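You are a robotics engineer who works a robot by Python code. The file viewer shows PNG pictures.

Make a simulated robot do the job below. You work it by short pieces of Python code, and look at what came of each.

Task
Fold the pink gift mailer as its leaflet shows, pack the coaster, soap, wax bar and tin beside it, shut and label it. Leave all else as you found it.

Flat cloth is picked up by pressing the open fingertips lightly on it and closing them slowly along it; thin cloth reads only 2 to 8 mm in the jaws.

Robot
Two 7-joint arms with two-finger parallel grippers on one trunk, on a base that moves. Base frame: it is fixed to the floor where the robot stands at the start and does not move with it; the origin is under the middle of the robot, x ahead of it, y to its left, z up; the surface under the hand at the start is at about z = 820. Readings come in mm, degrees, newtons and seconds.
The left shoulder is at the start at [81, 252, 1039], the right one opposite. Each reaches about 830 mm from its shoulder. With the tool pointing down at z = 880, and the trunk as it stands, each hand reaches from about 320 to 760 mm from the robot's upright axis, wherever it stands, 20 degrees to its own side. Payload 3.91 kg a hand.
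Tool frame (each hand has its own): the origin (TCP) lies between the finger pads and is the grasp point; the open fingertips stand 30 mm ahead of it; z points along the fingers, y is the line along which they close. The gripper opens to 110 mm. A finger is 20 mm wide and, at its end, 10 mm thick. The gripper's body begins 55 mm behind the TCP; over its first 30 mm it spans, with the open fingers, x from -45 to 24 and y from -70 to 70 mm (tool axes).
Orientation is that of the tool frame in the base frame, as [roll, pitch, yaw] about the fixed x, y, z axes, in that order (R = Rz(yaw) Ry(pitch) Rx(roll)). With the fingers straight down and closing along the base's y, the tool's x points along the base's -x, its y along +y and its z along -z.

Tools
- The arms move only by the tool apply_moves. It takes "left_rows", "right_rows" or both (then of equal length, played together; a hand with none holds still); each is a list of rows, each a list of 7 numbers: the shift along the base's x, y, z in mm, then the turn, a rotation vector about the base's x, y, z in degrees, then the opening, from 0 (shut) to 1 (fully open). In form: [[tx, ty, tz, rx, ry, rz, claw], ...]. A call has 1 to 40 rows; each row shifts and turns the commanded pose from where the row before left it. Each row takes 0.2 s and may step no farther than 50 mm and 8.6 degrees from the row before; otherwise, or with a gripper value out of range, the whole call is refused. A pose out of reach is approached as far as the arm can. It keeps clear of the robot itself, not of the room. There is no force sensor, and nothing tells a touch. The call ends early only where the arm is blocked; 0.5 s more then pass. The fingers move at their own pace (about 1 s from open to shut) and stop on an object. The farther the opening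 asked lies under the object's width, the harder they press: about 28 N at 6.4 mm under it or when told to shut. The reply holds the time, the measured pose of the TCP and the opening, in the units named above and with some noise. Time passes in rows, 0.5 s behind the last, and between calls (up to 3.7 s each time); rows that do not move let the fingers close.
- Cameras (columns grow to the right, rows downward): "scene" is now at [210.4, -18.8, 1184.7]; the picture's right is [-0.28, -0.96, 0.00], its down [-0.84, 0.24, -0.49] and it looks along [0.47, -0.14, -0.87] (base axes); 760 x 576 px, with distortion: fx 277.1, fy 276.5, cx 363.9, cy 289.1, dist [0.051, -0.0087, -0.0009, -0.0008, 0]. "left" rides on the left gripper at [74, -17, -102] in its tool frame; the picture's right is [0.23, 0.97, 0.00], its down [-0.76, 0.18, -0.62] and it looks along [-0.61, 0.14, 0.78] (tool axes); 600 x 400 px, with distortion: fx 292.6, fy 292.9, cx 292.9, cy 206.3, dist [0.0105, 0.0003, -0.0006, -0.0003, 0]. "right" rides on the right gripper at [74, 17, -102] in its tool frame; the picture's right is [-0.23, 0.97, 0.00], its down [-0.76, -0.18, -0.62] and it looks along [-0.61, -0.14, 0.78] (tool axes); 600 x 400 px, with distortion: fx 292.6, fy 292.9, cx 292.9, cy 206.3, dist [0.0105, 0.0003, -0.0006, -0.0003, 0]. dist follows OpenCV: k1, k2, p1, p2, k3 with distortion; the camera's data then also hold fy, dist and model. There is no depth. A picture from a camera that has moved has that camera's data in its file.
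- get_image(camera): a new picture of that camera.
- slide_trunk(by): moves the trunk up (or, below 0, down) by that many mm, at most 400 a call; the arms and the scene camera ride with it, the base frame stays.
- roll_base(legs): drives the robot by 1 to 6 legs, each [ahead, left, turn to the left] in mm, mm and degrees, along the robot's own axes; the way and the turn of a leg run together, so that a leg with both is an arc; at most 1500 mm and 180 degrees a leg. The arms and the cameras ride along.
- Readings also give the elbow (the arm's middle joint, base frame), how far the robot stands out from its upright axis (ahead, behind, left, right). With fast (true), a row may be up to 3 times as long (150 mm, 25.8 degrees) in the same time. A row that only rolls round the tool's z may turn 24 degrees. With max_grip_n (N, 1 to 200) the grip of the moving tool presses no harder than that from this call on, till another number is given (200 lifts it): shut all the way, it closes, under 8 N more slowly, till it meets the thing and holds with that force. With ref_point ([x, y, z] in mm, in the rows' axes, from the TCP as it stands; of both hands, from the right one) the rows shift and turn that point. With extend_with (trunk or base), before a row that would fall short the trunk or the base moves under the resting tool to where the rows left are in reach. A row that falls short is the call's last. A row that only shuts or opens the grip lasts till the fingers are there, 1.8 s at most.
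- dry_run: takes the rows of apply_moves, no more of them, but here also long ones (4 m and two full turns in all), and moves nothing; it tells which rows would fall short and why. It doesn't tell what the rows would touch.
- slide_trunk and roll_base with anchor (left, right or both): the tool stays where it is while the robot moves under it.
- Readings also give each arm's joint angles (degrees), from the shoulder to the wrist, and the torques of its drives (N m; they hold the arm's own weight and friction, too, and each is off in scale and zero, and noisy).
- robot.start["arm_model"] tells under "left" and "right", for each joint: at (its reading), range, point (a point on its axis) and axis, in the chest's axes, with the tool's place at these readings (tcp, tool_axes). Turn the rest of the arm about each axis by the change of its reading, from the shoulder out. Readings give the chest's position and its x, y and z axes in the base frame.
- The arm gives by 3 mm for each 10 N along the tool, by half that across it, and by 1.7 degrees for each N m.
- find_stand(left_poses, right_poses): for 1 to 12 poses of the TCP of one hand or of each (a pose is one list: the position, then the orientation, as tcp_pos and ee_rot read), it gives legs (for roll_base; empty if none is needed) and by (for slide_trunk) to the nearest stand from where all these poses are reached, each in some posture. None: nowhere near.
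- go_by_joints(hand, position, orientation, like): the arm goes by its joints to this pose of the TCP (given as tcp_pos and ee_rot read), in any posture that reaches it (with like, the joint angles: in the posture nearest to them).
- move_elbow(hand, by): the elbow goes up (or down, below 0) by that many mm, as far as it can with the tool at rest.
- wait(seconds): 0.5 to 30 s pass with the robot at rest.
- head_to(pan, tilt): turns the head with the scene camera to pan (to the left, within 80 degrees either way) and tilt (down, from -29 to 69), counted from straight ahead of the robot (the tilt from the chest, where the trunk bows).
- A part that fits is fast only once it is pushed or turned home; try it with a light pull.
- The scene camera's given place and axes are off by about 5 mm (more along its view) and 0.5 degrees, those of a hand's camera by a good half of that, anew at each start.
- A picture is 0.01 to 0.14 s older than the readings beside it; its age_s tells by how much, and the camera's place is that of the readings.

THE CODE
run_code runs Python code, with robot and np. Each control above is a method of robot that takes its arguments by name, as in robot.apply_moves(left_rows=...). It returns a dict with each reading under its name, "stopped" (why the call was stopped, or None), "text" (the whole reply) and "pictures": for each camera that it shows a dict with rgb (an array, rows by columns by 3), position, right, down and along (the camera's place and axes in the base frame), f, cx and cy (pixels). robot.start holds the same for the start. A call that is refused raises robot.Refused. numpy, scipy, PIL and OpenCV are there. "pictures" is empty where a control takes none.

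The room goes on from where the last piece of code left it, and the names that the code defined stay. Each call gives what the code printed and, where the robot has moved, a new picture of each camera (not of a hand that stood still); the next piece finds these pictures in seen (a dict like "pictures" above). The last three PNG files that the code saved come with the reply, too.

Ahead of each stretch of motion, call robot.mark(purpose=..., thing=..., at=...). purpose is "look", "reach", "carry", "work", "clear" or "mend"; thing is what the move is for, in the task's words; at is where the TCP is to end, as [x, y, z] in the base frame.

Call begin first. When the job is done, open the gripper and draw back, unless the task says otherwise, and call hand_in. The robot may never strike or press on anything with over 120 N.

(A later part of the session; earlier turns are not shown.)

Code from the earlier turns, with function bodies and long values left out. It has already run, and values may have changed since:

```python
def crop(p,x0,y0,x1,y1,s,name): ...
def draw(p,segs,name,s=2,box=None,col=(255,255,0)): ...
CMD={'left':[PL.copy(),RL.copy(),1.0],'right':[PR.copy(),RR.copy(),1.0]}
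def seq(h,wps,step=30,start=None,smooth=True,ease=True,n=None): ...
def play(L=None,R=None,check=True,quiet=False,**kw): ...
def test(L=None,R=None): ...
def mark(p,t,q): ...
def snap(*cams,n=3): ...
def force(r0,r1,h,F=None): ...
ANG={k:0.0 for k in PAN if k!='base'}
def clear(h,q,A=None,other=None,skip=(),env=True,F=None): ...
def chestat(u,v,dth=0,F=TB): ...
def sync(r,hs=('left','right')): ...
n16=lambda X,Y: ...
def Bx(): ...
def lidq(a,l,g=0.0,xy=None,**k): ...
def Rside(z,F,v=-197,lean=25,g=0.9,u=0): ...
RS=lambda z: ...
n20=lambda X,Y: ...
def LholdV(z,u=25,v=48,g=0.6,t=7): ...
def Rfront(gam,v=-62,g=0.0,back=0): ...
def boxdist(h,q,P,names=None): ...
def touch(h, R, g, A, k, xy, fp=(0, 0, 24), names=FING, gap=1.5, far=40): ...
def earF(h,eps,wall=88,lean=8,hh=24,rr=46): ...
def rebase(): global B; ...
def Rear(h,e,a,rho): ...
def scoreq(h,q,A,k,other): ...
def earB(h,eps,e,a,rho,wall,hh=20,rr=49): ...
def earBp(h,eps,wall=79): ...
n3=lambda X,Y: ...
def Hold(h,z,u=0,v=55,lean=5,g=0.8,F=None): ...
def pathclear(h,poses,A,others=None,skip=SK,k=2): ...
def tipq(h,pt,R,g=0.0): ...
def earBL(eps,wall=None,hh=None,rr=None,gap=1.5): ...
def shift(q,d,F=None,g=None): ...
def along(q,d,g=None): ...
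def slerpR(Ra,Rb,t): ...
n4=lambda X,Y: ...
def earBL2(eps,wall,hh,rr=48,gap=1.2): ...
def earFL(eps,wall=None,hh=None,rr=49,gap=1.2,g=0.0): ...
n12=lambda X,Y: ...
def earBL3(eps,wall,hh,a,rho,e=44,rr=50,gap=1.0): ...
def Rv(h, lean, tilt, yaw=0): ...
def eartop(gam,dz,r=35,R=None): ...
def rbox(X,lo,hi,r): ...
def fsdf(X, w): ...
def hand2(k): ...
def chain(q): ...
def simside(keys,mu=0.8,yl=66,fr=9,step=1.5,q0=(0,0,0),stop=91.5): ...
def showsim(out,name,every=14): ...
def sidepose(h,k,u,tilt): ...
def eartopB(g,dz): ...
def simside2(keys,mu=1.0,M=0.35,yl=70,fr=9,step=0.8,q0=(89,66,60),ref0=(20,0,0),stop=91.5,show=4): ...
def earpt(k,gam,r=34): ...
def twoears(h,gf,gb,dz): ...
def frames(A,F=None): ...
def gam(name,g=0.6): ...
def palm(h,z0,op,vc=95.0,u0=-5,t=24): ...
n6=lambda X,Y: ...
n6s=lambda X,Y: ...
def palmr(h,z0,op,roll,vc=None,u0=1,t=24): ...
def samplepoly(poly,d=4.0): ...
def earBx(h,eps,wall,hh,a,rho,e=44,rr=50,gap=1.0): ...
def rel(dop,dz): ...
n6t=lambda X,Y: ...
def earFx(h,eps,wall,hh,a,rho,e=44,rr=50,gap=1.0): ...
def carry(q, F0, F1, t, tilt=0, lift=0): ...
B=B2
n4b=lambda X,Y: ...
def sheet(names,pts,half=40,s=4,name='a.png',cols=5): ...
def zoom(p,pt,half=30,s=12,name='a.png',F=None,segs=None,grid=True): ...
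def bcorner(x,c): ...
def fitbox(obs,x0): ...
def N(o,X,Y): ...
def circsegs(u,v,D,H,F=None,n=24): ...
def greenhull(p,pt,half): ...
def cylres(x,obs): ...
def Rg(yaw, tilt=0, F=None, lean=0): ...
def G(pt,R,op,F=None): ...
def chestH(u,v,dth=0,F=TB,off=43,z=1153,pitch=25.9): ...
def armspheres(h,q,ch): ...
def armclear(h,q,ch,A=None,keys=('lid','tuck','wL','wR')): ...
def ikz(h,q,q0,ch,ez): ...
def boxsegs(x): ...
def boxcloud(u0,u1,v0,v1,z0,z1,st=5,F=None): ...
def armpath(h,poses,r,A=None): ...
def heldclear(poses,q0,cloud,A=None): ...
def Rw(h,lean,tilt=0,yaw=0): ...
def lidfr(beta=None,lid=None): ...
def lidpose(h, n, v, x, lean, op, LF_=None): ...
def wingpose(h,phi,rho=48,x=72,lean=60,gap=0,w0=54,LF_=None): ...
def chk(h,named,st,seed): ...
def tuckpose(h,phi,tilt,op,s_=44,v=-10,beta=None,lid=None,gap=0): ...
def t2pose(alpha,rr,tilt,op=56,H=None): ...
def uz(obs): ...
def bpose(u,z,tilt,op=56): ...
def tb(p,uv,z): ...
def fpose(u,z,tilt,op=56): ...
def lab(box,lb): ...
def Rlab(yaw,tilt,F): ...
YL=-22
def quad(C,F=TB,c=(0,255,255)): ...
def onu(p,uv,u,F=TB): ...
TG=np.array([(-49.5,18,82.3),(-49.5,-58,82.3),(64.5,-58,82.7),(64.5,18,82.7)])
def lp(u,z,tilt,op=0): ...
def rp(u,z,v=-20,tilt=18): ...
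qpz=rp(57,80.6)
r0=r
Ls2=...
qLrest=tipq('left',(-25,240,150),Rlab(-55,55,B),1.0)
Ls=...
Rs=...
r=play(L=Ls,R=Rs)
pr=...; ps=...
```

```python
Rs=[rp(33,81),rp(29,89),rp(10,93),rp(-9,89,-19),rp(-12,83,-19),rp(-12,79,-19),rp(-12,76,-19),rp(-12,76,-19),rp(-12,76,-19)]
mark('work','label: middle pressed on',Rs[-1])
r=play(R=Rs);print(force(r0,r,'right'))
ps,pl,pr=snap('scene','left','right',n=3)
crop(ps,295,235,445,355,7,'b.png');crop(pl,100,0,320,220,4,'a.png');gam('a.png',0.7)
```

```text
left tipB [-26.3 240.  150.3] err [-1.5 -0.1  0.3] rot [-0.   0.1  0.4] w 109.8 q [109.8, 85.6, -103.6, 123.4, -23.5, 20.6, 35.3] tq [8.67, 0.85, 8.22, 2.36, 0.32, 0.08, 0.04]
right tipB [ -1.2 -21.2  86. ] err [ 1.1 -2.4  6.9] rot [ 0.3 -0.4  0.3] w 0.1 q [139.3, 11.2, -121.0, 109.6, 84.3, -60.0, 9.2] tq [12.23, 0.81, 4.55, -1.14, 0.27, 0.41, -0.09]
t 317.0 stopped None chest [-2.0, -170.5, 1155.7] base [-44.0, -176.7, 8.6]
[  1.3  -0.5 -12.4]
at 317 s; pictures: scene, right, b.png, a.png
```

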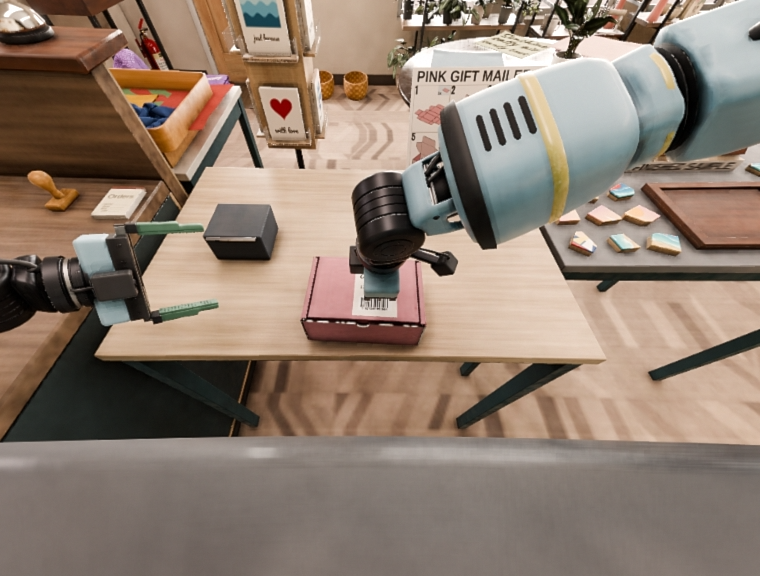

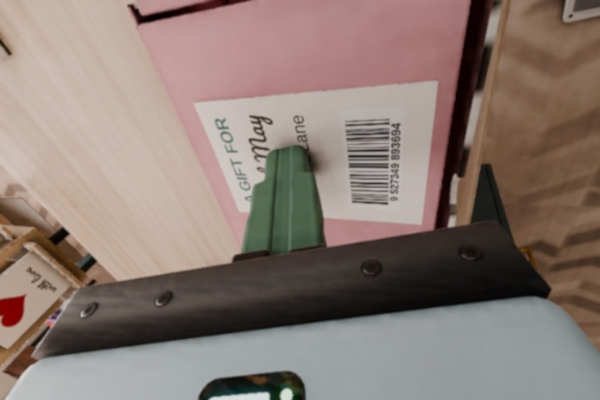

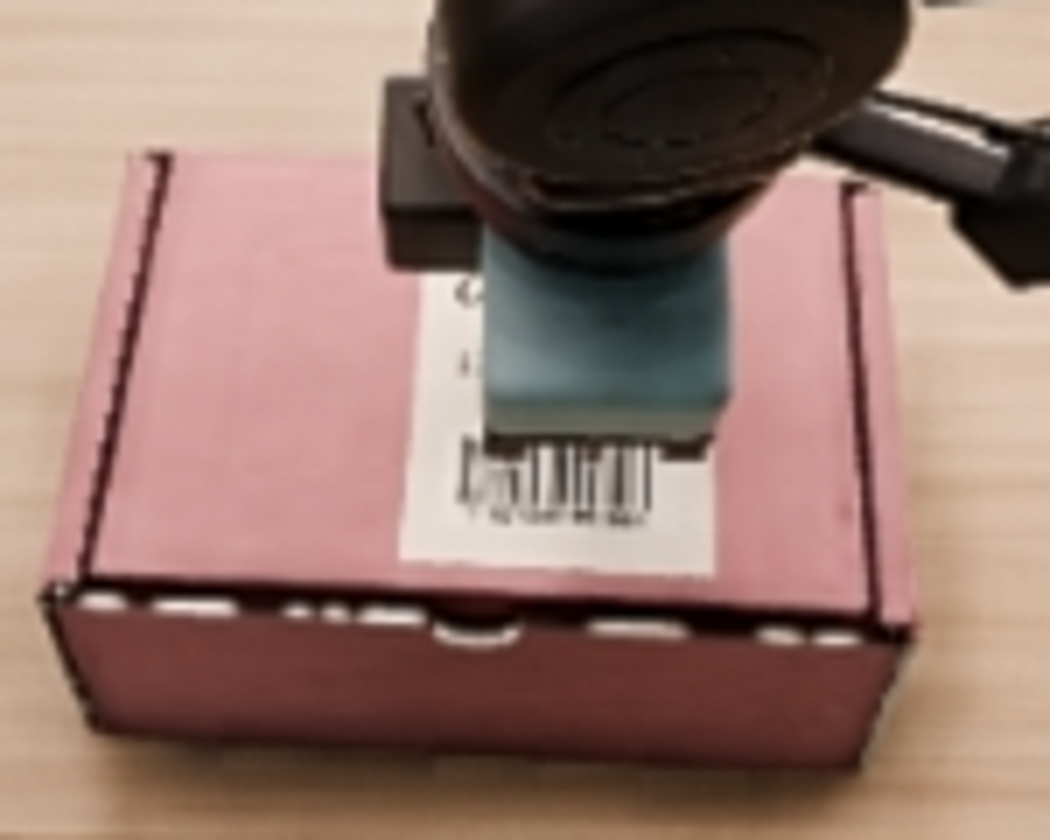

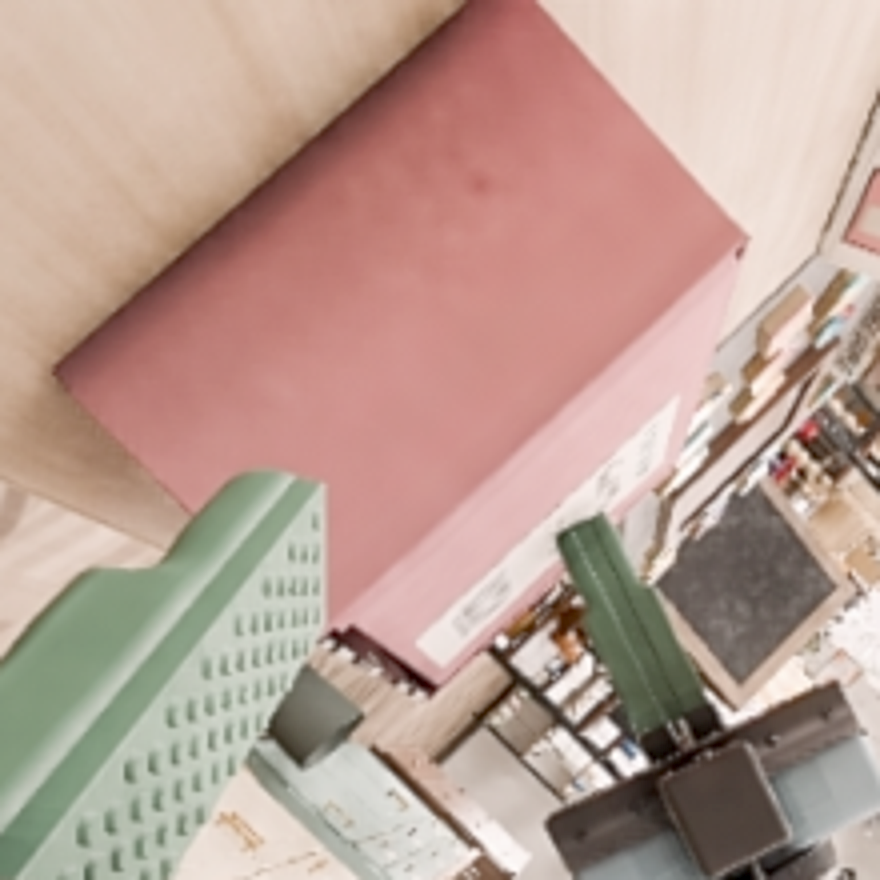

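```python
q=rp(-50,78.5,-18)
mark('work','label',q)
R=[rp(-12,82,-19),rp(-16,90,-19),rp(-32,93,-18),rp(-47,89,-18),rp(-50,83,-18),rp(-50,80,-18),q,q]
r=play(R=R)
print(r['right_tcp_pos'],q[0])
```

```text
left tipB [-26.1 239.9 150.4] err [-1.2 -0.2  0.4] rot [-0.   0.1  0.4] w 109.8 q [109.2, 85.4, -103.7, 123.1, -22.7, 20.5, 34.2] tq [8.57, 0.98, 8.15, 1.7, 0.39, 0.05, 0.04]
right tipB [-39.8 -19.8  84.5] err [ 0.5 -2.   2.9] rot [ 0.3 -0.3  0.3] w 0.1 q [140.2, 10.6, -120.8, 116.4, 82.0, -60.7, 17.0] tq [12.75, 1.02, 5.36, -1.3, 0.28, 0.23, -0.07]
t 318.7 stopped None chest [-1.8, -170.0, 1158.7] base [-44.0, -176.8, 8.6]
[388.9, -136.2, 933.0] [ 388.13002641 -134.29742538  930.12186543]
at 319 s; pictures: scene, right
```

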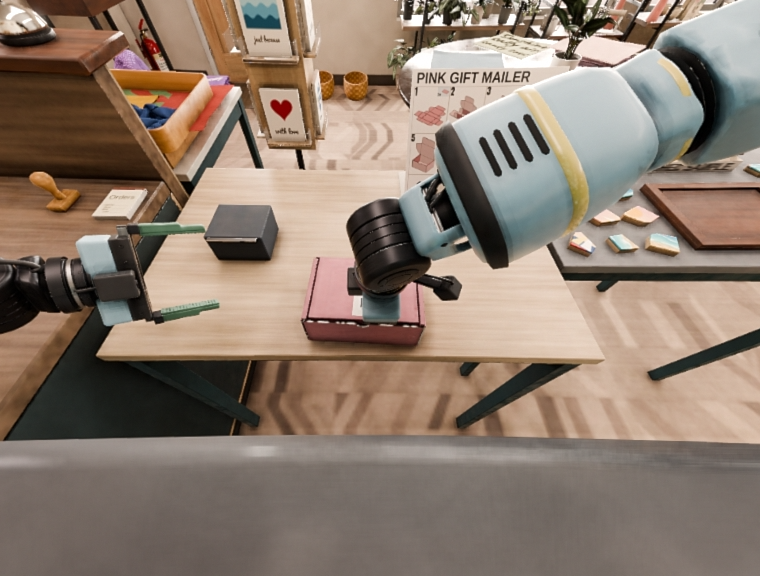

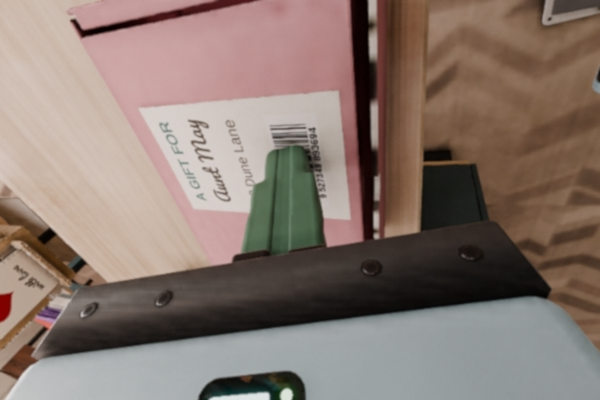

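```python
q=tipq('right',(-10,-240,170),Rw('right',15,15),1.0)
mark('clear','pink gift mailer',q)
a=rp(-50,84,-18); b=rp(-50,100,-20)
m=tipq('right',(-35,-70,145),Rw('right',4,17),0.3)
R=[a,b]+seq('right',[m,q],start=b,n=8)
r=play(R=R)
```

```text
left tipB [-25.9 240.1 150.2] err [-1.   0.1  0.2] rot [0.  0.1 0.2] w 109.8 q [109.9, 85.6, -103.6, 123.3, -23.5, 20.6, 35.3] tq [9.13, 1.47, 8.27, 2.24, 0.34, 0.05, 0.05]
right tipB [  -8.4 -240.4  170.6] err [ 1.6 -0.4  0.6] rot [-0.1 -0.   0. ] w 109.9 q [148.5, 63.0, -119.2, 122.9, 98.0, -62.1, -34.3] tq [12.0, -2.78, 8.58, -1.72, -0.09, 0.42, -0.15]
t 321.2 stopped None chest [-1.6, -169.9, 1155.0] base [-44.0, -176.7, 8.6]
at 321 s; pictures: scene, right
```

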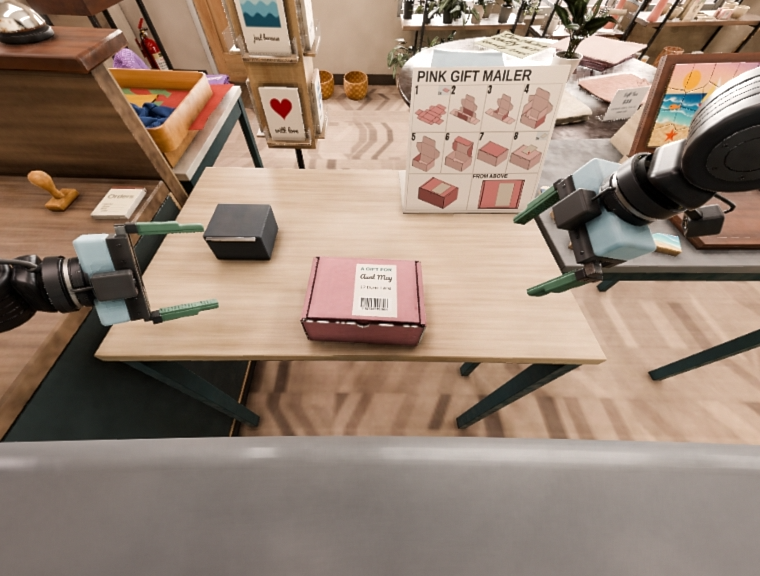

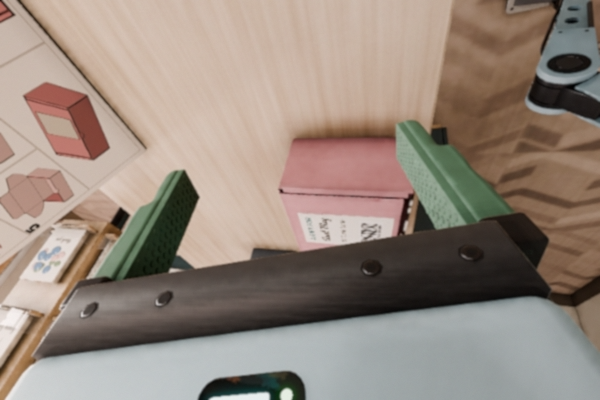

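```python
from PIL import Image
def avg(cam,n=8):
    ims=[]
    for i in range(n):
        r=robot.get_image(camera=cam)
        ims.append(r['pictures'][cam]['rgb'].astype(float))
    return np.clip(np.mean(ims,0),0,255).astype(np.uint8), r
s,r=avg('scene')
Image.fromarray(s[240:365,285:445]).resize((1120,875),Image.LANCZOS).save('fin_box.png')
Image.fromarray(s[60:220,395:575]).resize((1080,960),Image.LANCZOS).save('fin_leaf.png')
l,r2=avg('left',4); rr,r3=avg('right',4)
Image.fromarray(np.vstack([l,rr])).resize((900,1200),Image.LANCZOS).save('fin_hands.png')
print(r3['text'][:300])
```

```text
taken
at 321 s; pictures: fin_box.png, fin_leaf.png, fin_hands.png
```

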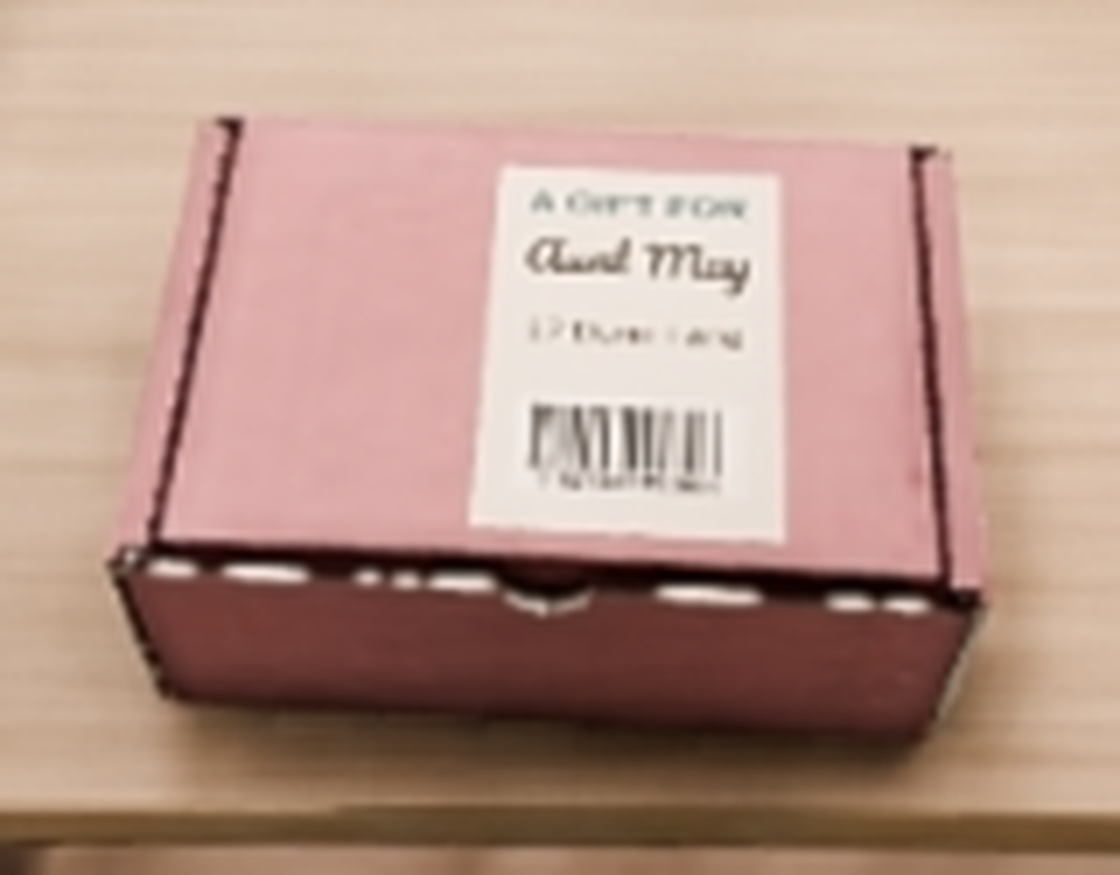

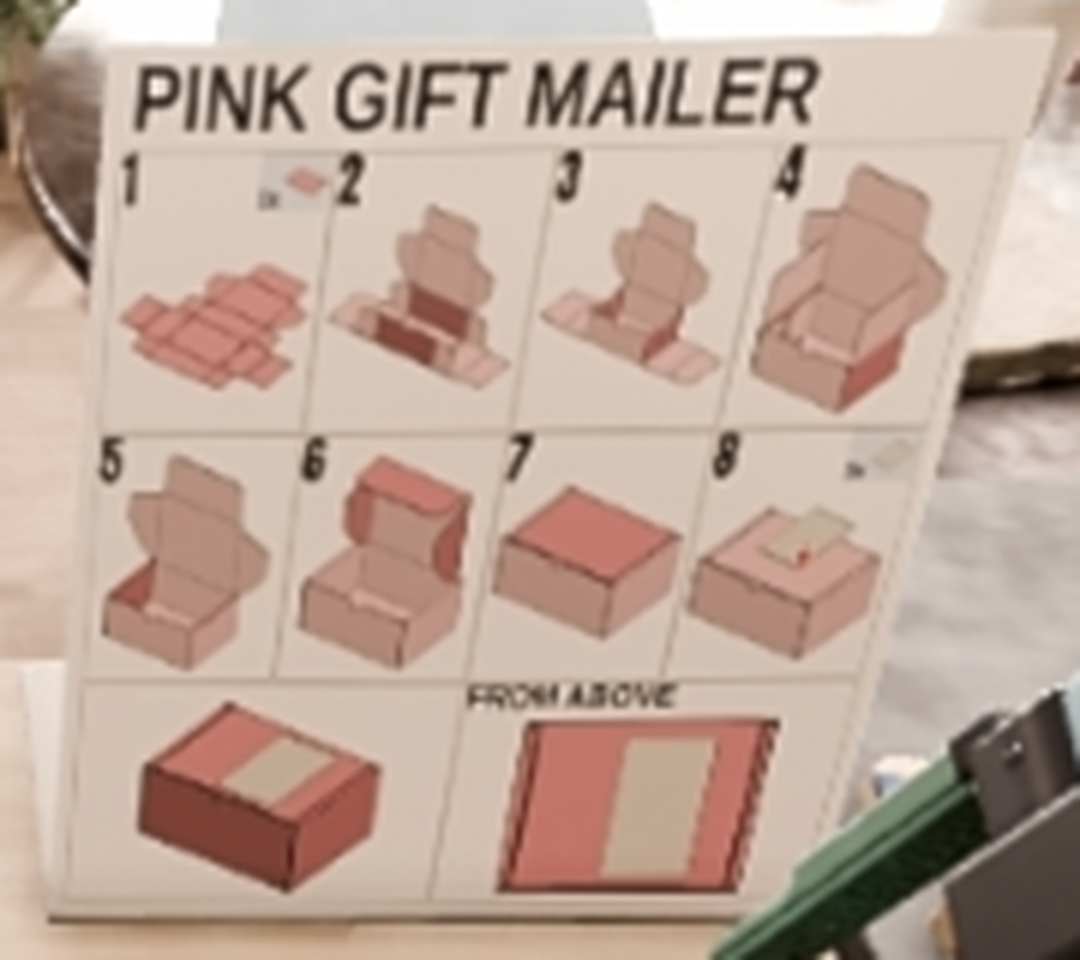

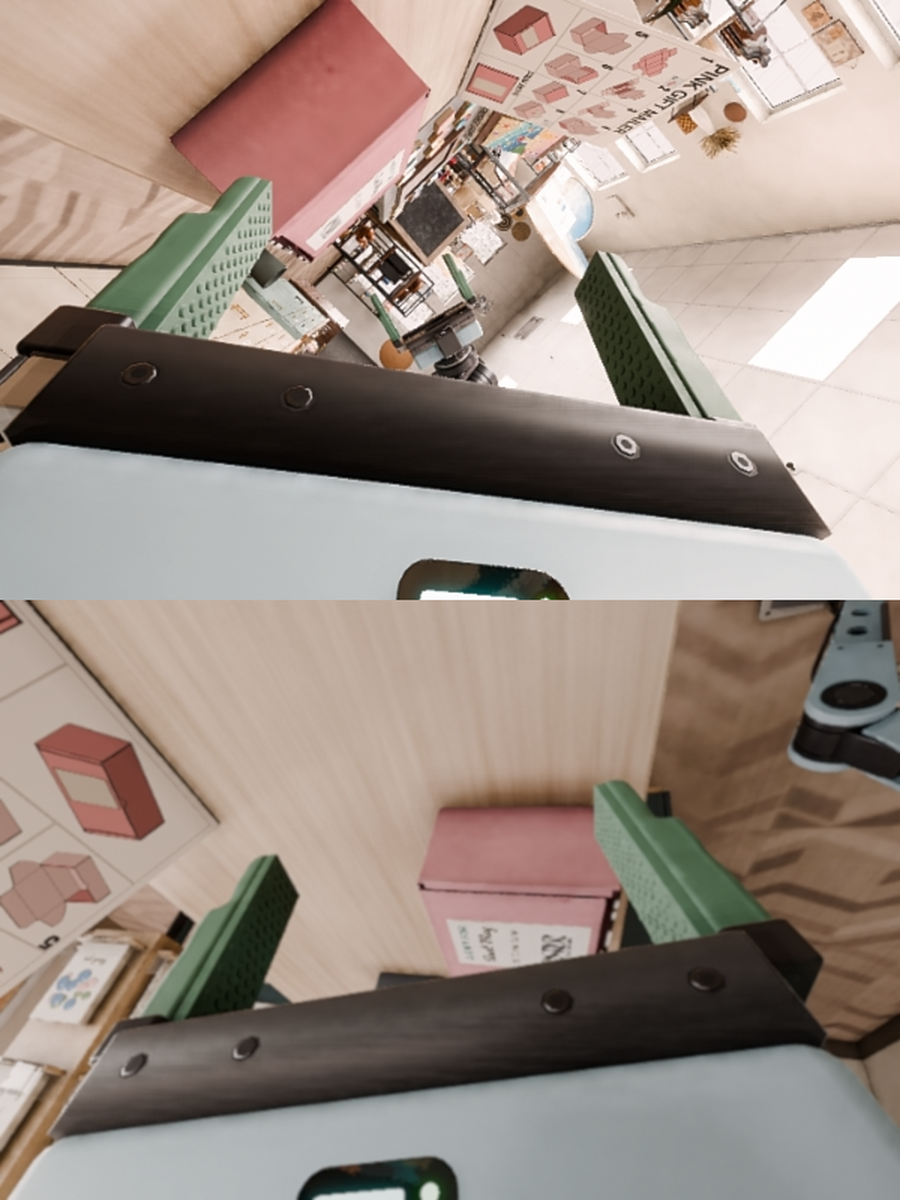

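Request:
hand_in()

```text
Handed in.
```

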